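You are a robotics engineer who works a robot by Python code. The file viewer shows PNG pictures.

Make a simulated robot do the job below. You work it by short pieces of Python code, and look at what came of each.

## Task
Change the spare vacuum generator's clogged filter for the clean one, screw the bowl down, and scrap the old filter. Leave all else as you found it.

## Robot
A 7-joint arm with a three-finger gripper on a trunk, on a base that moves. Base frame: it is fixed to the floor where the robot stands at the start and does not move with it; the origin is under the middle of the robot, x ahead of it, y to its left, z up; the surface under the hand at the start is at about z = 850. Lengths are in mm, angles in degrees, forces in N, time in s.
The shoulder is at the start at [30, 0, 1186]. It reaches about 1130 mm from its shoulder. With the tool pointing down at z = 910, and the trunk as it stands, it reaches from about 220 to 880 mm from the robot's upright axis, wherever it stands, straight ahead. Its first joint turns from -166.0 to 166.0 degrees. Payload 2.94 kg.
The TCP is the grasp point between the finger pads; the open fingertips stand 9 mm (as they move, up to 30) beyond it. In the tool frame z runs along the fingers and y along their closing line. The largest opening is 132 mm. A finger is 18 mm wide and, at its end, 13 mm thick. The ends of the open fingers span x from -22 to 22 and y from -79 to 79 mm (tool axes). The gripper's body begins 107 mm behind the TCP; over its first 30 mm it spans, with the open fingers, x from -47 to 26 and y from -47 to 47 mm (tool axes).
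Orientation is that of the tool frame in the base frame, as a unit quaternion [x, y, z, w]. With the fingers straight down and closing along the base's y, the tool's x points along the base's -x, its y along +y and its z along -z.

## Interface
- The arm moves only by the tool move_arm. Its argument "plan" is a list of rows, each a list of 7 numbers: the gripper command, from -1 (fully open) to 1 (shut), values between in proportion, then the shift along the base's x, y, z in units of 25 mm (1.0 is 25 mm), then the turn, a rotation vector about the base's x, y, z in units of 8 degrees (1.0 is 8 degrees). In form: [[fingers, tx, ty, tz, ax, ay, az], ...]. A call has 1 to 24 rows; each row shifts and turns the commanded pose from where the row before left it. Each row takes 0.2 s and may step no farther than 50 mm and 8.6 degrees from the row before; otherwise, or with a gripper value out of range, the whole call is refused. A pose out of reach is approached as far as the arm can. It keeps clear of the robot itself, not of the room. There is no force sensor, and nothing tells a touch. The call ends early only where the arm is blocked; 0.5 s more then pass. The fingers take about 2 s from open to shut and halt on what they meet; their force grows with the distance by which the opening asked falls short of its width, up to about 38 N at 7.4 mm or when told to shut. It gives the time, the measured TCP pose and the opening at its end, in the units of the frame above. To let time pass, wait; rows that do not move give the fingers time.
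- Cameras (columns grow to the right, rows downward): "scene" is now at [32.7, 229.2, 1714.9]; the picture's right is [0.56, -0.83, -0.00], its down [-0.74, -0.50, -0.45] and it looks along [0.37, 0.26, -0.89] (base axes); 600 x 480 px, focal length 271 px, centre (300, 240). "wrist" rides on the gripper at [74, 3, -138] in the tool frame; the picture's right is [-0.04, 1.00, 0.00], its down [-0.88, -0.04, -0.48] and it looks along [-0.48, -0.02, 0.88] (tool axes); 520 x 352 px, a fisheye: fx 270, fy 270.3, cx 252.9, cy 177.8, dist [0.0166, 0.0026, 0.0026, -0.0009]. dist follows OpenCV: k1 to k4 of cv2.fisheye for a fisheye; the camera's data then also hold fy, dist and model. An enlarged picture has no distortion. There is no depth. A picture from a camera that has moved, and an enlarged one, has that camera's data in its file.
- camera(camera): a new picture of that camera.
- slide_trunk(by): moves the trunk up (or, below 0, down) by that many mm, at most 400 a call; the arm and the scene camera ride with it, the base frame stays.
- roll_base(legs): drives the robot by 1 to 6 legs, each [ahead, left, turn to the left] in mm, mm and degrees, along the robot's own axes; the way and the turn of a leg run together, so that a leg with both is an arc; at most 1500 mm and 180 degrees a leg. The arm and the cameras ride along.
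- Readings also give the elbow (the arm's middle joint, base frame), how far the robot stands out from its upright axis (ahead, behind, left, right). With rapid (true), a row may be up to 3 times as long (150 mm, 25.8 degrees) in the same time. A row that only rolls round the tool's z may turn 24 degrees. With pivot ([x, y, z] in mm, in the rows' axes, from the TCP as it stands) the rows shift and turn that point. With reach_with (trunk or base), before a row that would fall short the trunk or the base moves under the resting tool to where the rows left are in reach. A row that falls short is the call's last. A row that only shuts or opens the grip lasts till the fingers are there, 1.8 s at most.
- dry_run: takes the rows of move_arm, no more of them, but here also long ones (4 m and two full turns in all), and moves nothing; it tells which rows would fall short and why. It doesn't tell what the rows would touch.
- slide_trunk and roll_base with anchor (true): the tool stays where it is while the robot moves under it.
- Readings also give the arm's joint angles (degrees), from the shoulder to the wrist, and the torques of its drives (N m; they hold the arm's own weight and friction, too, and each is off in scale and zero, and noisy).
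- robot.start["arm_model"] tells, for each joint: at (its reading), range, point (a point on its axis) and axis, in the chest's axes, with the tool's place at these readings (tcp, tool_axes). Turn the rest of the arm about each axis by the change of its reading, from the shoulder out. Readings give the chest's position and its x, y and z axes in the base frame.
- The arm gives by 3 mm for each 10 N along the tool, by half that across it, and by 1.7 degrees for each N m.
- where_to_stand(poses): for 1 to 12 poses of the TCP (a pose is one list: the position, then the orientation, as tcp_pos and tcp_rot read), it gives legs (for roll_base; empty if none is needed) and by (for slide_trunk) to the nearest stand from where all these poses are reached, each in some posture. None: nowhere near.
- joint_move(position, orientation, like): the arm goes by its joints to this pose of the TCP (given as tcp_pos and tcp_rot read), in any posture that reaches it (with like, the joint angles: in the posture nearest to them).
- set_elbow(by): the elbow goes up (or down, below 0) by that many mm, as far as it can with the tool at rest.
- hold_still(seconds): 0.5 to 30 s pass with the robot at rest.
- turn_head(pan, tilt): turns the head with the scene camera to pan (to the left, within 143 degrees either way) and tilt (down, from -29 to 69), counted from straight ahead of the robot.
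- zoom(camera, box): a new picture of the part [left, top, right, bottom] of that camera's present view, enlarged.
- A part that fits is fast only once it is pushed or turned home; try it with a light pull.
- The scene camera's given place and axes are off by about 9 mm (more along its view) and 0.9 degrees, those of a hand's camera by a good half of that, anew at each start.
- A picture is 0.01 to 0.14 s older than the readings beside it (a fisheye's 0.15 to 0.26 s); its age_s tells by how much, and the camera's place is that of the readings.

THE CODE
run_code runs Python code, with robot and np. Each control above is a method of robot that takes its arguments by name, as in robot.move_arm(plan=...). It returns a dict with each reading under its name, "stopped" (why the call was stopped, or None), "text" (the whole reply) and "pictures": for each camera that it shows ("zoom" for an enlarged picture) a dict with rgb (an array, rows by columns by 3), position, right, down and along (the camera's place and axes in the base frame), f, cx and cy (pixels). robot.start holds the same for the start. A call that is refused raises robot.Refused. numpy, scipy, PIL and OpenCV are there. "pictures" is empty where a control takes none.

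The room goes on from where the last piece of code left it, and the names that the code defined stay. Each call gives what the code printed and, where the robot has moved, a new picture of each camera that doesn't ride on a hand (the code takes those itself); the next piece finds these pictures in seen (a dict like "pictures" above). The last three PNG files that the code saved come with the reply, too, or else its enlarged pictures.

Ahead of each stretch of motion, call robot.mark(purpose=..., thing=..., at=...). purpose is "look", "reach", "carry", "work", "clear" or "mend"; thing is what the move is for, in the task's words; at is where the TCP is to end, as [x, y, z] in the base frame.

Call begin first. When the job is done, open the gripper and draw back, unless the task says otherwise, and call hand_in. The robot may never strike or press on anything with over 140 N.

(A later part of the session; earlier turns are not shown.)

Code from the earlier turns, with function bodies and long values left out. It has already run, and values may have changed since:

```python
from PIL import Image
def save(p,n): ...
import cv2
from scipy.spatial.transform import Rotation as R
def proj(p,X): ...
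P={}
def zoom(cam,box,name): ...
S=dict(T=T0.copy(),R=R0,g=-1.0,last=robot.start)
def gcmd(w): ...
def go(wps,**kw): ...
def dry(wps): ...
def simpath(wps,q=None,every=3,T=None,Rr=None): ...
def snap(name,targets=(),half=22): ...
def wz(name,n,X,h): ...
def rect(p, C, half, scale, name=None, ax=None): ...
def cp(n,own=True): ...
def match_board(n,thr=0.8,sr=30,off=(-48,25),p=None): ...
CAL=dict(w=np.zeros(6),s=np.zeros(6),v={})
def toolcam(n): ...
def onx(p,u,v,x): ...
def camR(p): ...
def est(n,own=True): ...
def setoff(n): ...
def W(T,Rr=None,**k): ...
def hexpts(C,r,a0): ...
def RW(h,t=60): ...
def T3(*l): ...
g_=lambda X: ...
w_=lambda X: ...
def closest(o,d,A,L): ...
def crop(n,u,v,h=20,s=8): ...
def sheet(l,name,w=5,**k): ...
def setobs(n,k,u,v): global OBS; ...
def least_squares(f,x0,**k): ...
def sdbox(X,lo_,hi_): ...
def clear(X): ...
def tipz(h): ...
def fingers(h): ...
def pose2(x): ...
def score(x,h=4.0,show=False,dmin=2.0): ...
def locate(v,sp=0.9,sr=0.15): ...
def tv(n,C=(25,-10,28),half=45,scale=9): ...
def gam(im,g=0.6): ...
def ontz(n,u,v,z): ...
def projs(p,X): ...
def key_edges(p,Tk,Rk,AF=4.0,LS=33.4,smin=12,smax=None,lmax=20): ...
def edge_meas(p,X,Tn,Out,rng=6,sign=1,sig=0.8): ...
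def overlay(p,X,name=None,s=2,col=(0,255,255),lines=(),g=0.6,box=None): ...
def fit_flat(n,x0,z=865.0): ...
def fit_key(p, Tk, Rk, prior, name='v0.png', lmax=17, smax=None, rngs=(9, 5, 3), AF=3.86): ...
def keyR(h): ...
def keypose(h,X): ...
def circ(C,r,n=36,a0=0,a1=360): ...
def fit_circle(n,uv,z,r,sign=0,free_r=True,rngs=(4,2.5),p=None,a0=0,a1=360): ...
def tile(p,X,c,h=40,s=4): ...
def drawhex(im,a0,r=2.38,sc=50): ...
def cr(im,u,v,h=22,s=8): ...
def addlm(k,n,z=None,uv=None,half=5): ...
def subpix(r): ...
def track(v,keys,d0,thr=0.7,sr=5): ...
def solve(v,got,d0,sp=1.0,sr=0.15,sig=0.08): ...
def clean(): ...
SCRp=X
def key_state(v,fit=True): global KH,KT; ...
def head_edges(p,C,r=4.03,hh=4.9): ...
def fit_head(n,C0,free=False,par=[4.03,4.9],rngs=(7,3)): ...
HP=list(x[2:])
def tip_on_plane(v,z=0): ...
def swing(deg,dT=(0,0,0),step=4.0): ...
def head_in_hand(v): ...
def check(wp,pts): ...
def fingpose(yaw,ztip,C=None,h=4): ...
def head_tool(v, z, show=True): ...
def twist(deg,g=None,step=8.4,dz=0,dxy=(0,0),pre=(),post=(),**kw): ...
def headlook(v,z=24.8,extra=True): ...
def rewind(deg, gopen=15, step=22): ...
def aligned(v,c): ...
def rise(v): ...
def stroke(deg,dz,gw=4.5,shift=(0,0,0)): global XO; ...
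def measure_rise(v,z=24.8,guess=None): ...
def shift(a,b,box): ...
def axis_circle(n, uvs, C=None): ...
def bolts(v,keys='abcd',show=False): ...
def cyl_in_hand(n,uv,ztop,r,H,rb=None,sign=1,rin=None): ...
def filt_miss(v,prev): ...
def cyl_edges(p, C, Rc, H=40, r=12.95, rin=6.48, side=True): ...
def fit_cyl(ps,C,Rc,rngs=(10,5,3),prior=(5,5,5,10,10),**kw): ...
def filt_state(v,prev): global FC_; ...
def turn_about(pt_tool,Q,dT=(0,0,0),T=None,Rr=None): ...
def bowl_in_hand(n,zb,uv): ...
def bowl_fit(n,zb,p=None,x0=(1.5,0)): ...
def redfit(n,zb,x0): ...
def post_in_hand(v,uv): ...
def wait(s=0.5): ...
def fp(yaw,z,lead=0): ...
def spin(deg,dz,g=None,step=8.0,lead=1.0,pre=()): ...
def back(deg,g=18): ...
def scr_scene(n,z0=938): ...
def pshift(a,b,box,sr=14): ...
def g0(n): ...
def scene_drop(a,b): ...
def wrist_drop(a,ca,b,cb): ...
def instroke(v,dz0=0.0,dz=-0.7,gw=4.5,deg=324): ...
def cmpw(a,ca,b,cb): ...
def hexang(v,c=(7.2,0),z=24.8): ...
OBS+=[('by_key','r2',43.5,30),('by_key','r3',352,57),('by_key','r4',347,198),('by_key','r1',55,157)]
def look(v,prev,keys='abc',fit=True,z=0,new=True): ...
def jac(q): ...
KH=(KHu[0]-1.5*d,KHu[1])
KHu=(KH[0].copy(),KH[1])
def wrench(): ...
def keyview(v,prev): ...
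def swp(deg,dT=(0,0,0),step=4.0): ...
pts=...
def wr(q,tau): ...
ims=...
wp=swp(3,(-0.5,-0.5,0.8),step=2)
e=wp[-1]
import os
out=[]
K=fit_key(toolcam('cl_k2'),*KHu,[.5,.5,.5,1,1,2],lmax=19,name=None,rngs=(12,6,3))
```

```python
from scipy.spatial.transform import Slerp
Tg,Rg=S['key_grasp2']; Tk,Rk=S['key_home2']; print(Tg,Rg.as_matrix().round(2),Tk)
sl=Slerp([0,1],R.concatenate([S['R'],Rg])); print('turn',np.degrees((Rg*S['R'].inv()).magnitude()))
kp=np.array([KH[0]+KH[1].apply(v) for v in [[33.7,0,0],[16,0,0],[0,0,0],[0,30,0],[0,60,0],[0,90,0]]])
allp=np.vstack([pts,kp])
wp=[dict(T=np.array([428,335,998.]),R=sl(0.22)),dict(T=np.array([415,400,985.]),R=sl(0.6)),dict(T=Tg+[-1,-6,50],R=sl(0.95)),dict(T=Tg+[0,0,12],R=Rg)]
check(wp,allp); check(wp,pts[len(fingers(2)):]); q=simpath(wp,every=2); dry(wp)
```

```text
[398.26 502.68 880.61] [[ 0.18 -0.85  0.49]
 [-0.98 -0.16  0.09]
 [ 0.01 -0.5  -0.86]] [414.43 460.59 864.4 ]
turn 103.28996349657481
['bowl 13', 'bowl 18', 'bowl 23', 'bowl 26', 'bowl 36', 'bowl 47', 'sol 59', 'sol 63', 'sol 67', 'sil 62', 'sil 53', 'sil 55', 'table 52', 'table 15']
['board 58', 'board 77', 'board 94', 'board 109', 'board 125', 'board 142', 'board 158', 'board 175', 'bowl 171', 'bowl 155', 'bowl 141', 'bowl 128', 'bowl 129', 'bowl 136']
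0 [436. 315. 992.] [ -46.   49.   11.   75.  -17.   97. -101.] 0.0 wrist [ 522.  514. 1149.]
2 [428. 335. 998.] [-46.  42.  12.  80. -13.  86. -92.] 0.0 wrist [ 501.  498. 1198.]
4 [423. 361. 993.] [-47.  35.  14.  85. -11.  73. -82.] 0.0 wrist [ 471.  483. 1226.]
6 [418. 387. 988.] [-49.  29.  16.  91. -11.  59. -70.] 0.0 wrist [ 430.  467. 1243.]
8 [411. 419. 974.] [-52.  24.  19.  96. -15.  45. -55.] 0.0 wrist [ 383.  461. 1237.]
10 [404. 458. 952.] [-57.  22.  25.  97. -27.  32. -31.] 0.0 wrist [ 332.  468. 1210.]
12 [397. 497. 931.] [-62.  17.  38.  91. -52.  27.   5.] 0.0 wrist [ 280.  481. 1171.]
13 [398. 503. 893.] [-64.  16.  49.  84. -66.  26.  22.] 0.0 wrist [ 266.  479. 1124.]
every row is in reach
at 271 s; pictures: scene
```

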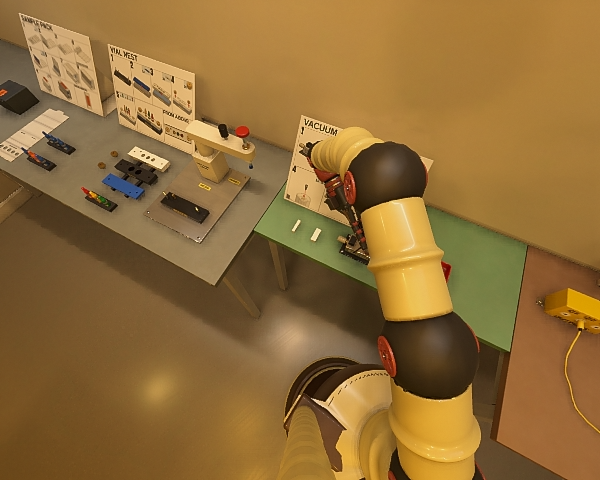

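```python
robot.mark(purpose='carry',thing='hex key',at=[float(x) for x in Tg])
wp=[dict(T=np.array([428,335,998.]),R=sl(0.22)),dict(T=np.array([415,400,985.]),R=sl(0.6)),dict(T=Tg+[-1,-6,50],R=sl(0.95)),dict(T=Tg+[0,0,12],R=Rg,n=3)]
go(wp); wait()
snap('cm'); wz('cm','k2',(220,100),30); z=zoom('wrist',[150,30,350,260],'cm_wide')
clean(); save(P['cm'],'v1.png'); save(z,'v2.png')
print([k for k in P if k.startswith('by') or k.startswith('bx')])
```

```text
t 274.7 stopped None tcp [396.8 501.7 893.4] err [-1.46 -0.98  0.79] rerr [-0.    0.17 -0.29] grip 4.0
   q [-63.8, 17.8, 44.8, 87.7, -67.3, 26.0, 24.7] tau [-0.45, -28.07, -22.44, -7.64, -0.46, 0.48, 0.09]
t 275.2 stopped None tcp [397.  501.9 893.5] err [-1.26 -0.78  0.89] rerr [-0.    0.17 -0.29] grip 4.0
   q [-63.8, 17.9, 44.8, 87.7, -67.2, 26.1, 24.6] tau [-0.26, -27.75, -21.78, -8.36, -0.59, 0.46, 0.11]
['bx', 'bx_key', 'bx_board', 'bx_tip', 'by', 'by_key', 'by_board', 'by_k2']
at 275 s; pictures: scene, v1.png, v2.png
```

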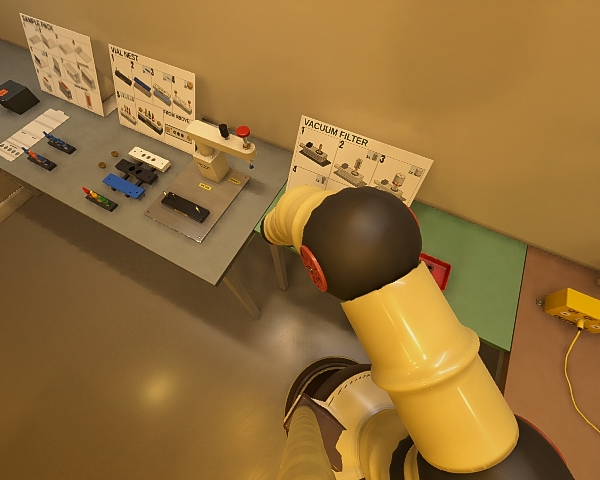

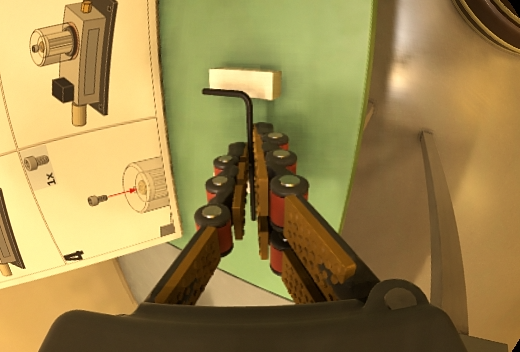

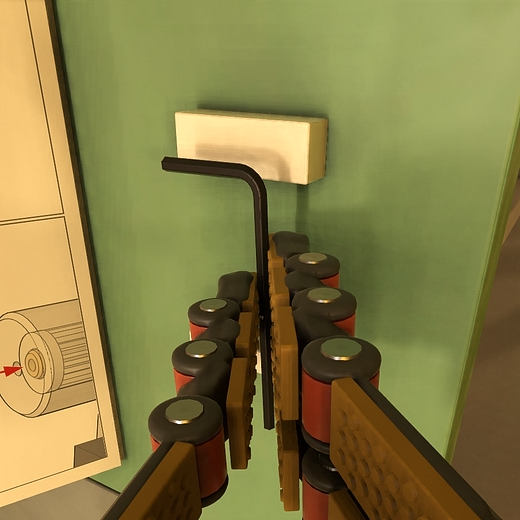

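```python
print('by',est('by')[0],CAL['v']['by'],'bx',est('bx')[0])
pb=P['by_board']; print(pb['f'],pb['rgb'].shape)
clean(); save(P['by_k2'],'v1.png'); save(P['cm_k2'],'v2.png'); save(P['by'],'v3.png')
```

```text
by [397.32 499.59 881.41] [ 0.2  -0.27 -1.27 -0.12  0.07  0.12] bx [385.23 493.31 900.47]
400.9 (520, 520, 3)
at 275 s; pictures: v1.png, v2.png, v3.png
```

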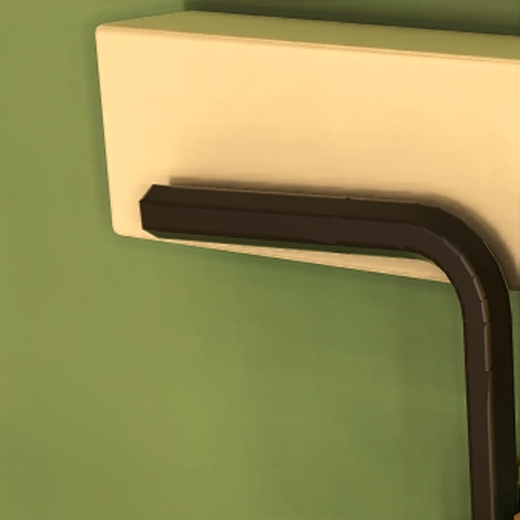

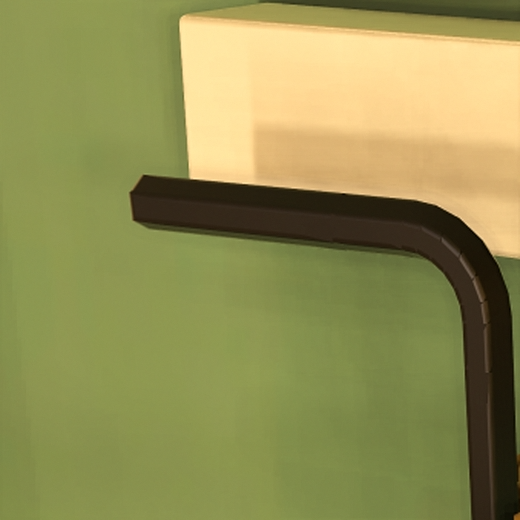

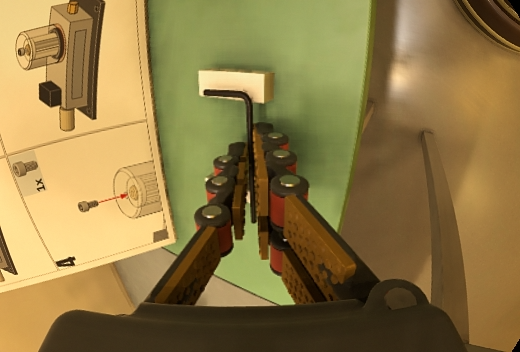

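```python
print(P['by']['T'],P['cm']['T'])
z=zoom('wrist',[0,0,230,230],'cm_board'); z['T']=P['cm']['T']; z['R']=P['cm']['R']
CAL['v']['cm']=CAL['v']['by'].copy()
try:
    match_board('cm_board',off=(0,0),p=cp('cm_board'))
    locate('cm')
except Exception as e: print('err',e)
print(est('cm')[0]-est('by')[0],(est('cm')[1]*est('by')[1].inv()).as_rotvec(degrees=True))
K=fit_key(toolcam('cm_k2'),*KHu,[.5,.5,.5,1,1,2],lmax=19,name=None,rngs=(12,6,3)); Kb=fit_key(toolcam('by_k2'),*KHu,[.5,.5,.5,1,1,2],lmax=19,name=None,rngs=(12,6,3))
for v in ([33.7,0,0],[0,0,0],[0,80,0]): print(Rg.apply((K[0]+K[1].apply(v))-(Kb[0]+Kb[1].apply(v))))
print(S['key_home'][0]); clean()
for f in ('v1.png','v2.png','v3.png'): os.remove(f)
```

```text
[396.4 499.9 881.6] [397.  501.9 893.5]
cm_board 9 5 [-16.97  17.54]
locate cm 5 [ 0.06  2.13 -0.06 -1.44 -0.04  0.11] cost 124.8 []
[-2.55  5.88 13.36] [0.9  0.04 0.46]
fit [-1.82 -0.63  3.57 -1.43  1.09 -1.02] rms px 0.24 47 48
fit [ 0.14  0.19  0.33 -0.13  1.3   0.07] rms px 0.41 47 48
[-1.71 -1.79  3.35]
[-1.82 -1.16  3.21]
[-0.31 -0.93  1.41]
[414.15 460.23 864.5 ]
at 275 s; pictures: 630_zoom.png
```

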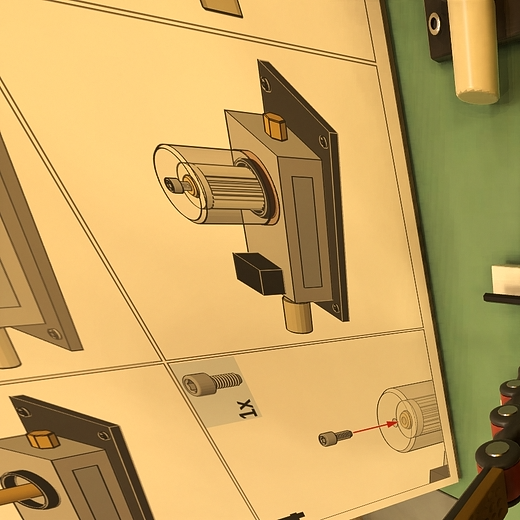

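```python
OBS[:]=[o for o in OBS if o[0]!='cm_board']
go([dict(T=Tg+[0.8,-3.0,4],n=2),dict(T=Tg+[0.8,-3.0,-1.8],n=3)]); wait()
snap('cn'); wz('cn','k2',(220,100),30); z=zoom('wrist',[150,30,350,260],'cn_wide')
clean(); save(P['cn_k2'],'v1.png'); save(z,'v2.png')
```

```text
t 276.5 stopped None tcp [398.  498.  882.8] err [-1.06 -1.68  3.99] rerr [ 0.3   0.09 -0.45] grip 4.0
   q [-63.6, 18.0, 46.7, 86.5, -69.6, 25.4, 27.1] tau [-0.1, -24.45, -19.71, -7.3, -0.25, -0.08, -0.3]
t 277.0 stopped None tcp [398.  498.1 882.8] err [-1.06 -1.58  3.99] rerr [ 0.46  0.11 -0.41] grip 4.0
   q [-63.6, 18.0, 46.7, 86.5, -69.6, 25.4, 27.1] tau [-0.55, -24.07, -19.36, -7.18, -0.36, -0.01, -0.04]
at 277 s; pictures: scene, v1.png, v2.png
```

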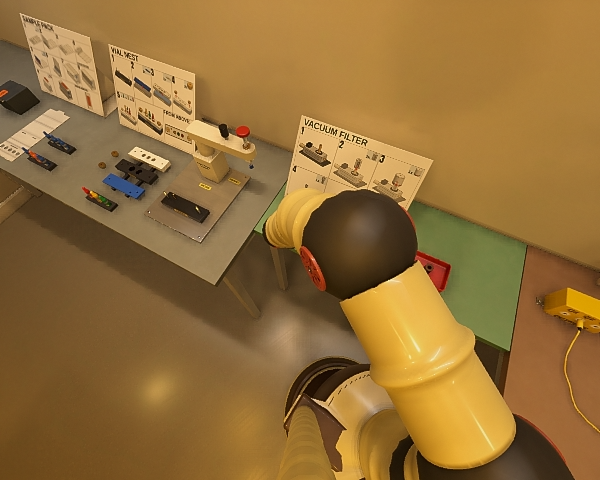

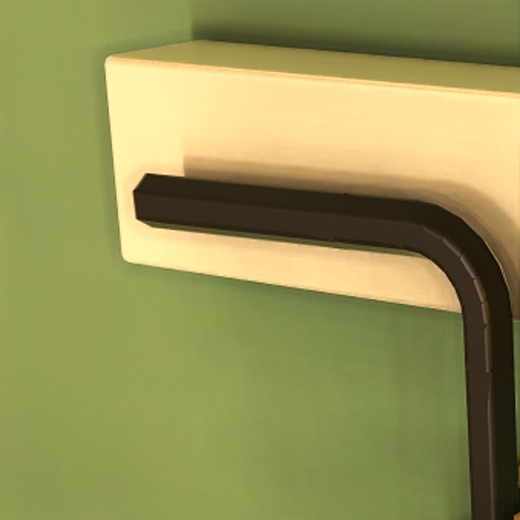

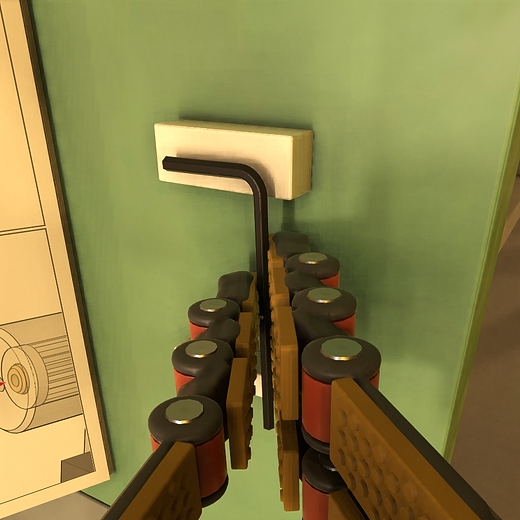

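```python
zt=S['R'].apply([0,0,1]); T1=S['T']+[0,0,1.0]
robot.mark(purpose='clear',thing='hex key',at=[float(x) for x in T1-34*zt])
go([dict(T=T1,g=gcmd(9.5),n=1),dict(n=3)])
print(S['last']['grip_width'])
if S['last']['grip_width']>7.5:
    go([dict(T=T1-12*zt,n=2),dict(T=T1-34*zt,n=2)])
snap('co'); z=zoom('wrist',[150,30,350,260],'co_wide'); clean(); save(P['co'],'v1.png'); save(z,'v2.png')
```

```text
t 277.8 stopped None tcp [398.1 497.5 882.2] err [-0.96 -2.18  2.39] rerr [ 0.16 -0.08 -0.5 ] grip 10.0
   q [-63.7, 19.4, 44.4, 88.2, -71.1, 25.5, 28.6] tau [-0.5, -26.88, -20.63, -7.29, -0.47, 0.66, 0.03]
10.0
t 279.3 stopped None tcp [380.8 494.4 909.2] err [-1.43 -2.33 -0.01] rerr [ 0.04 -0.01 -0.36] grip 10.0
   q [-65.3, 17.2, 40.8, 92.9, -68.0, 26.6, 26.7] tau [0.46, -27.27, -18.86, -8.46, -0.36, 0.5, -0.07]
at 279 s; pictures: scene, v1.png, v2.png
```

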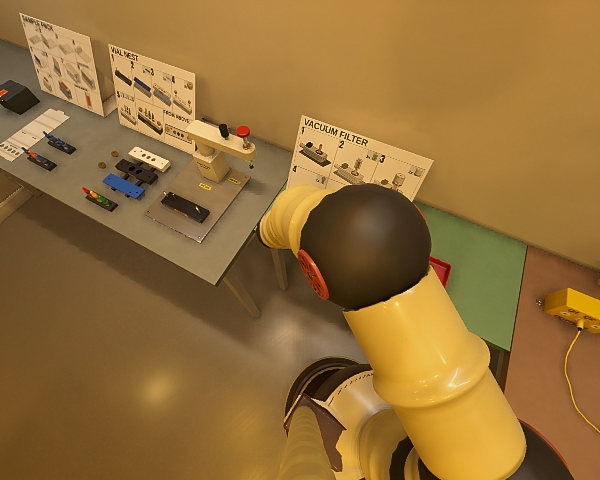

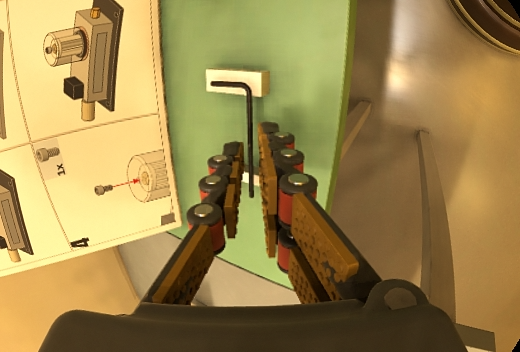

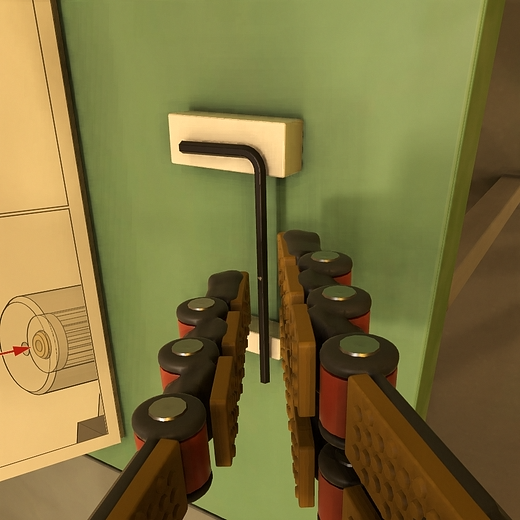

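```python
Rf=R.from_rotvec([-15,0,0],degrees=True)*Rg
wp=[dict(T=np.array([358,468,965.]),g=gcmd(35),n=2),dict(T=np.array([310,340,1080.]),R=Rf,g=-1,n=6)]
r=dry(wp)
if 'every row' in r['text']:
    robot.mark(purpose='clear',thing='hand clear of the vacuum generator',at=[310,340,1080])
    go(wp); wait(0.8)
    snap('cq'); wz('cq','gen',proj(P['cq'],np.array([475,285,895.])),50); wz('cq','tray',proj(P['cq'],np.array([522,89,860.])),50)
    clean(); save(P['cq'],'v1.png'); save(P['cq_gen'],'v2.png'); save(P['cq_tray'],'v3.png')
```

```text
every row is in reach
t 281.4 stopped None tcp [ 312.9  337.6 1080.5] err [ 2.9 -2.4  0.5] rerr [ 0.32  0.31 -0.06] grip 132.1
   q [-68.2, -4.8, 26.5, 118.6, -45.0, 45.6, -2.2] tau [-0.45, -15.53, -17.7, -9.38, -0.65, 0.68, 0.03]
t 282.2 stopped None tcp [ 312.5  337.1 1080.9] err [ 2.5 -2.9  0.9] rerr [ 0.27  0.36 -0.24] grip 132.1
   q [-68.3, -4.8, 26.5, 118.6, -45.0, 45.7, -2.2] tau [-0.16, -16.04, -16.32, -8.65, -0.85, 0.4, 0.06]
at 282 s; pictures: scene, v1.png, v2.png, v3.png
```

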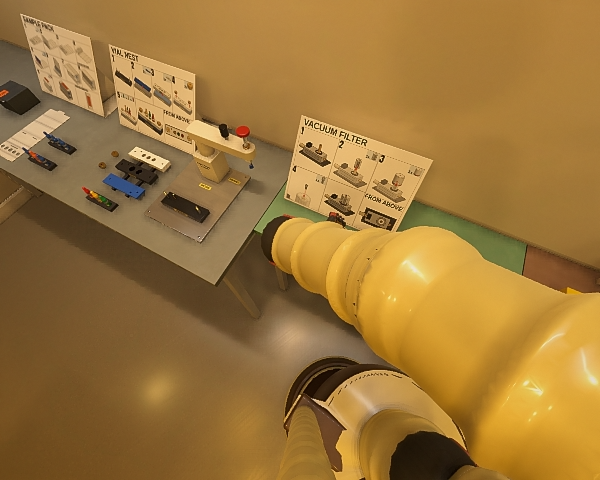

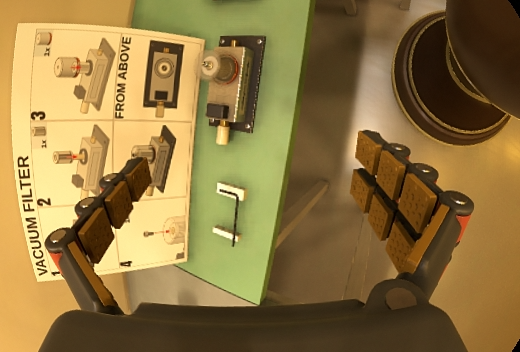

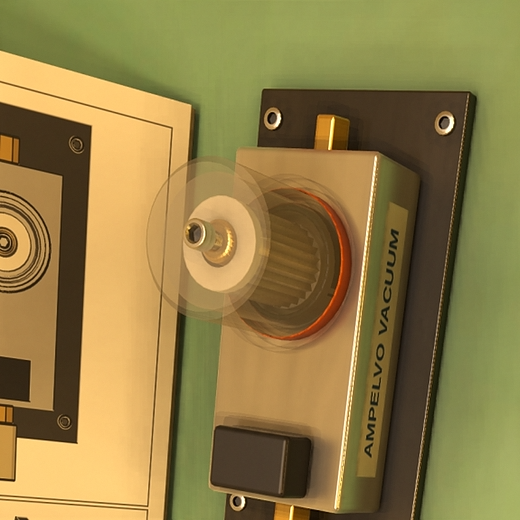

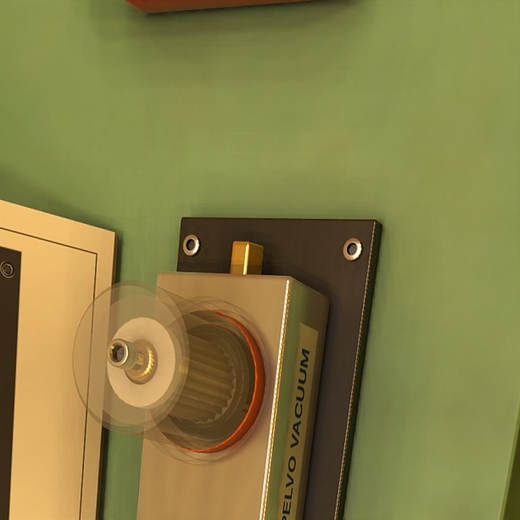

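Request:
hand_in()

```text
Handed in.
```

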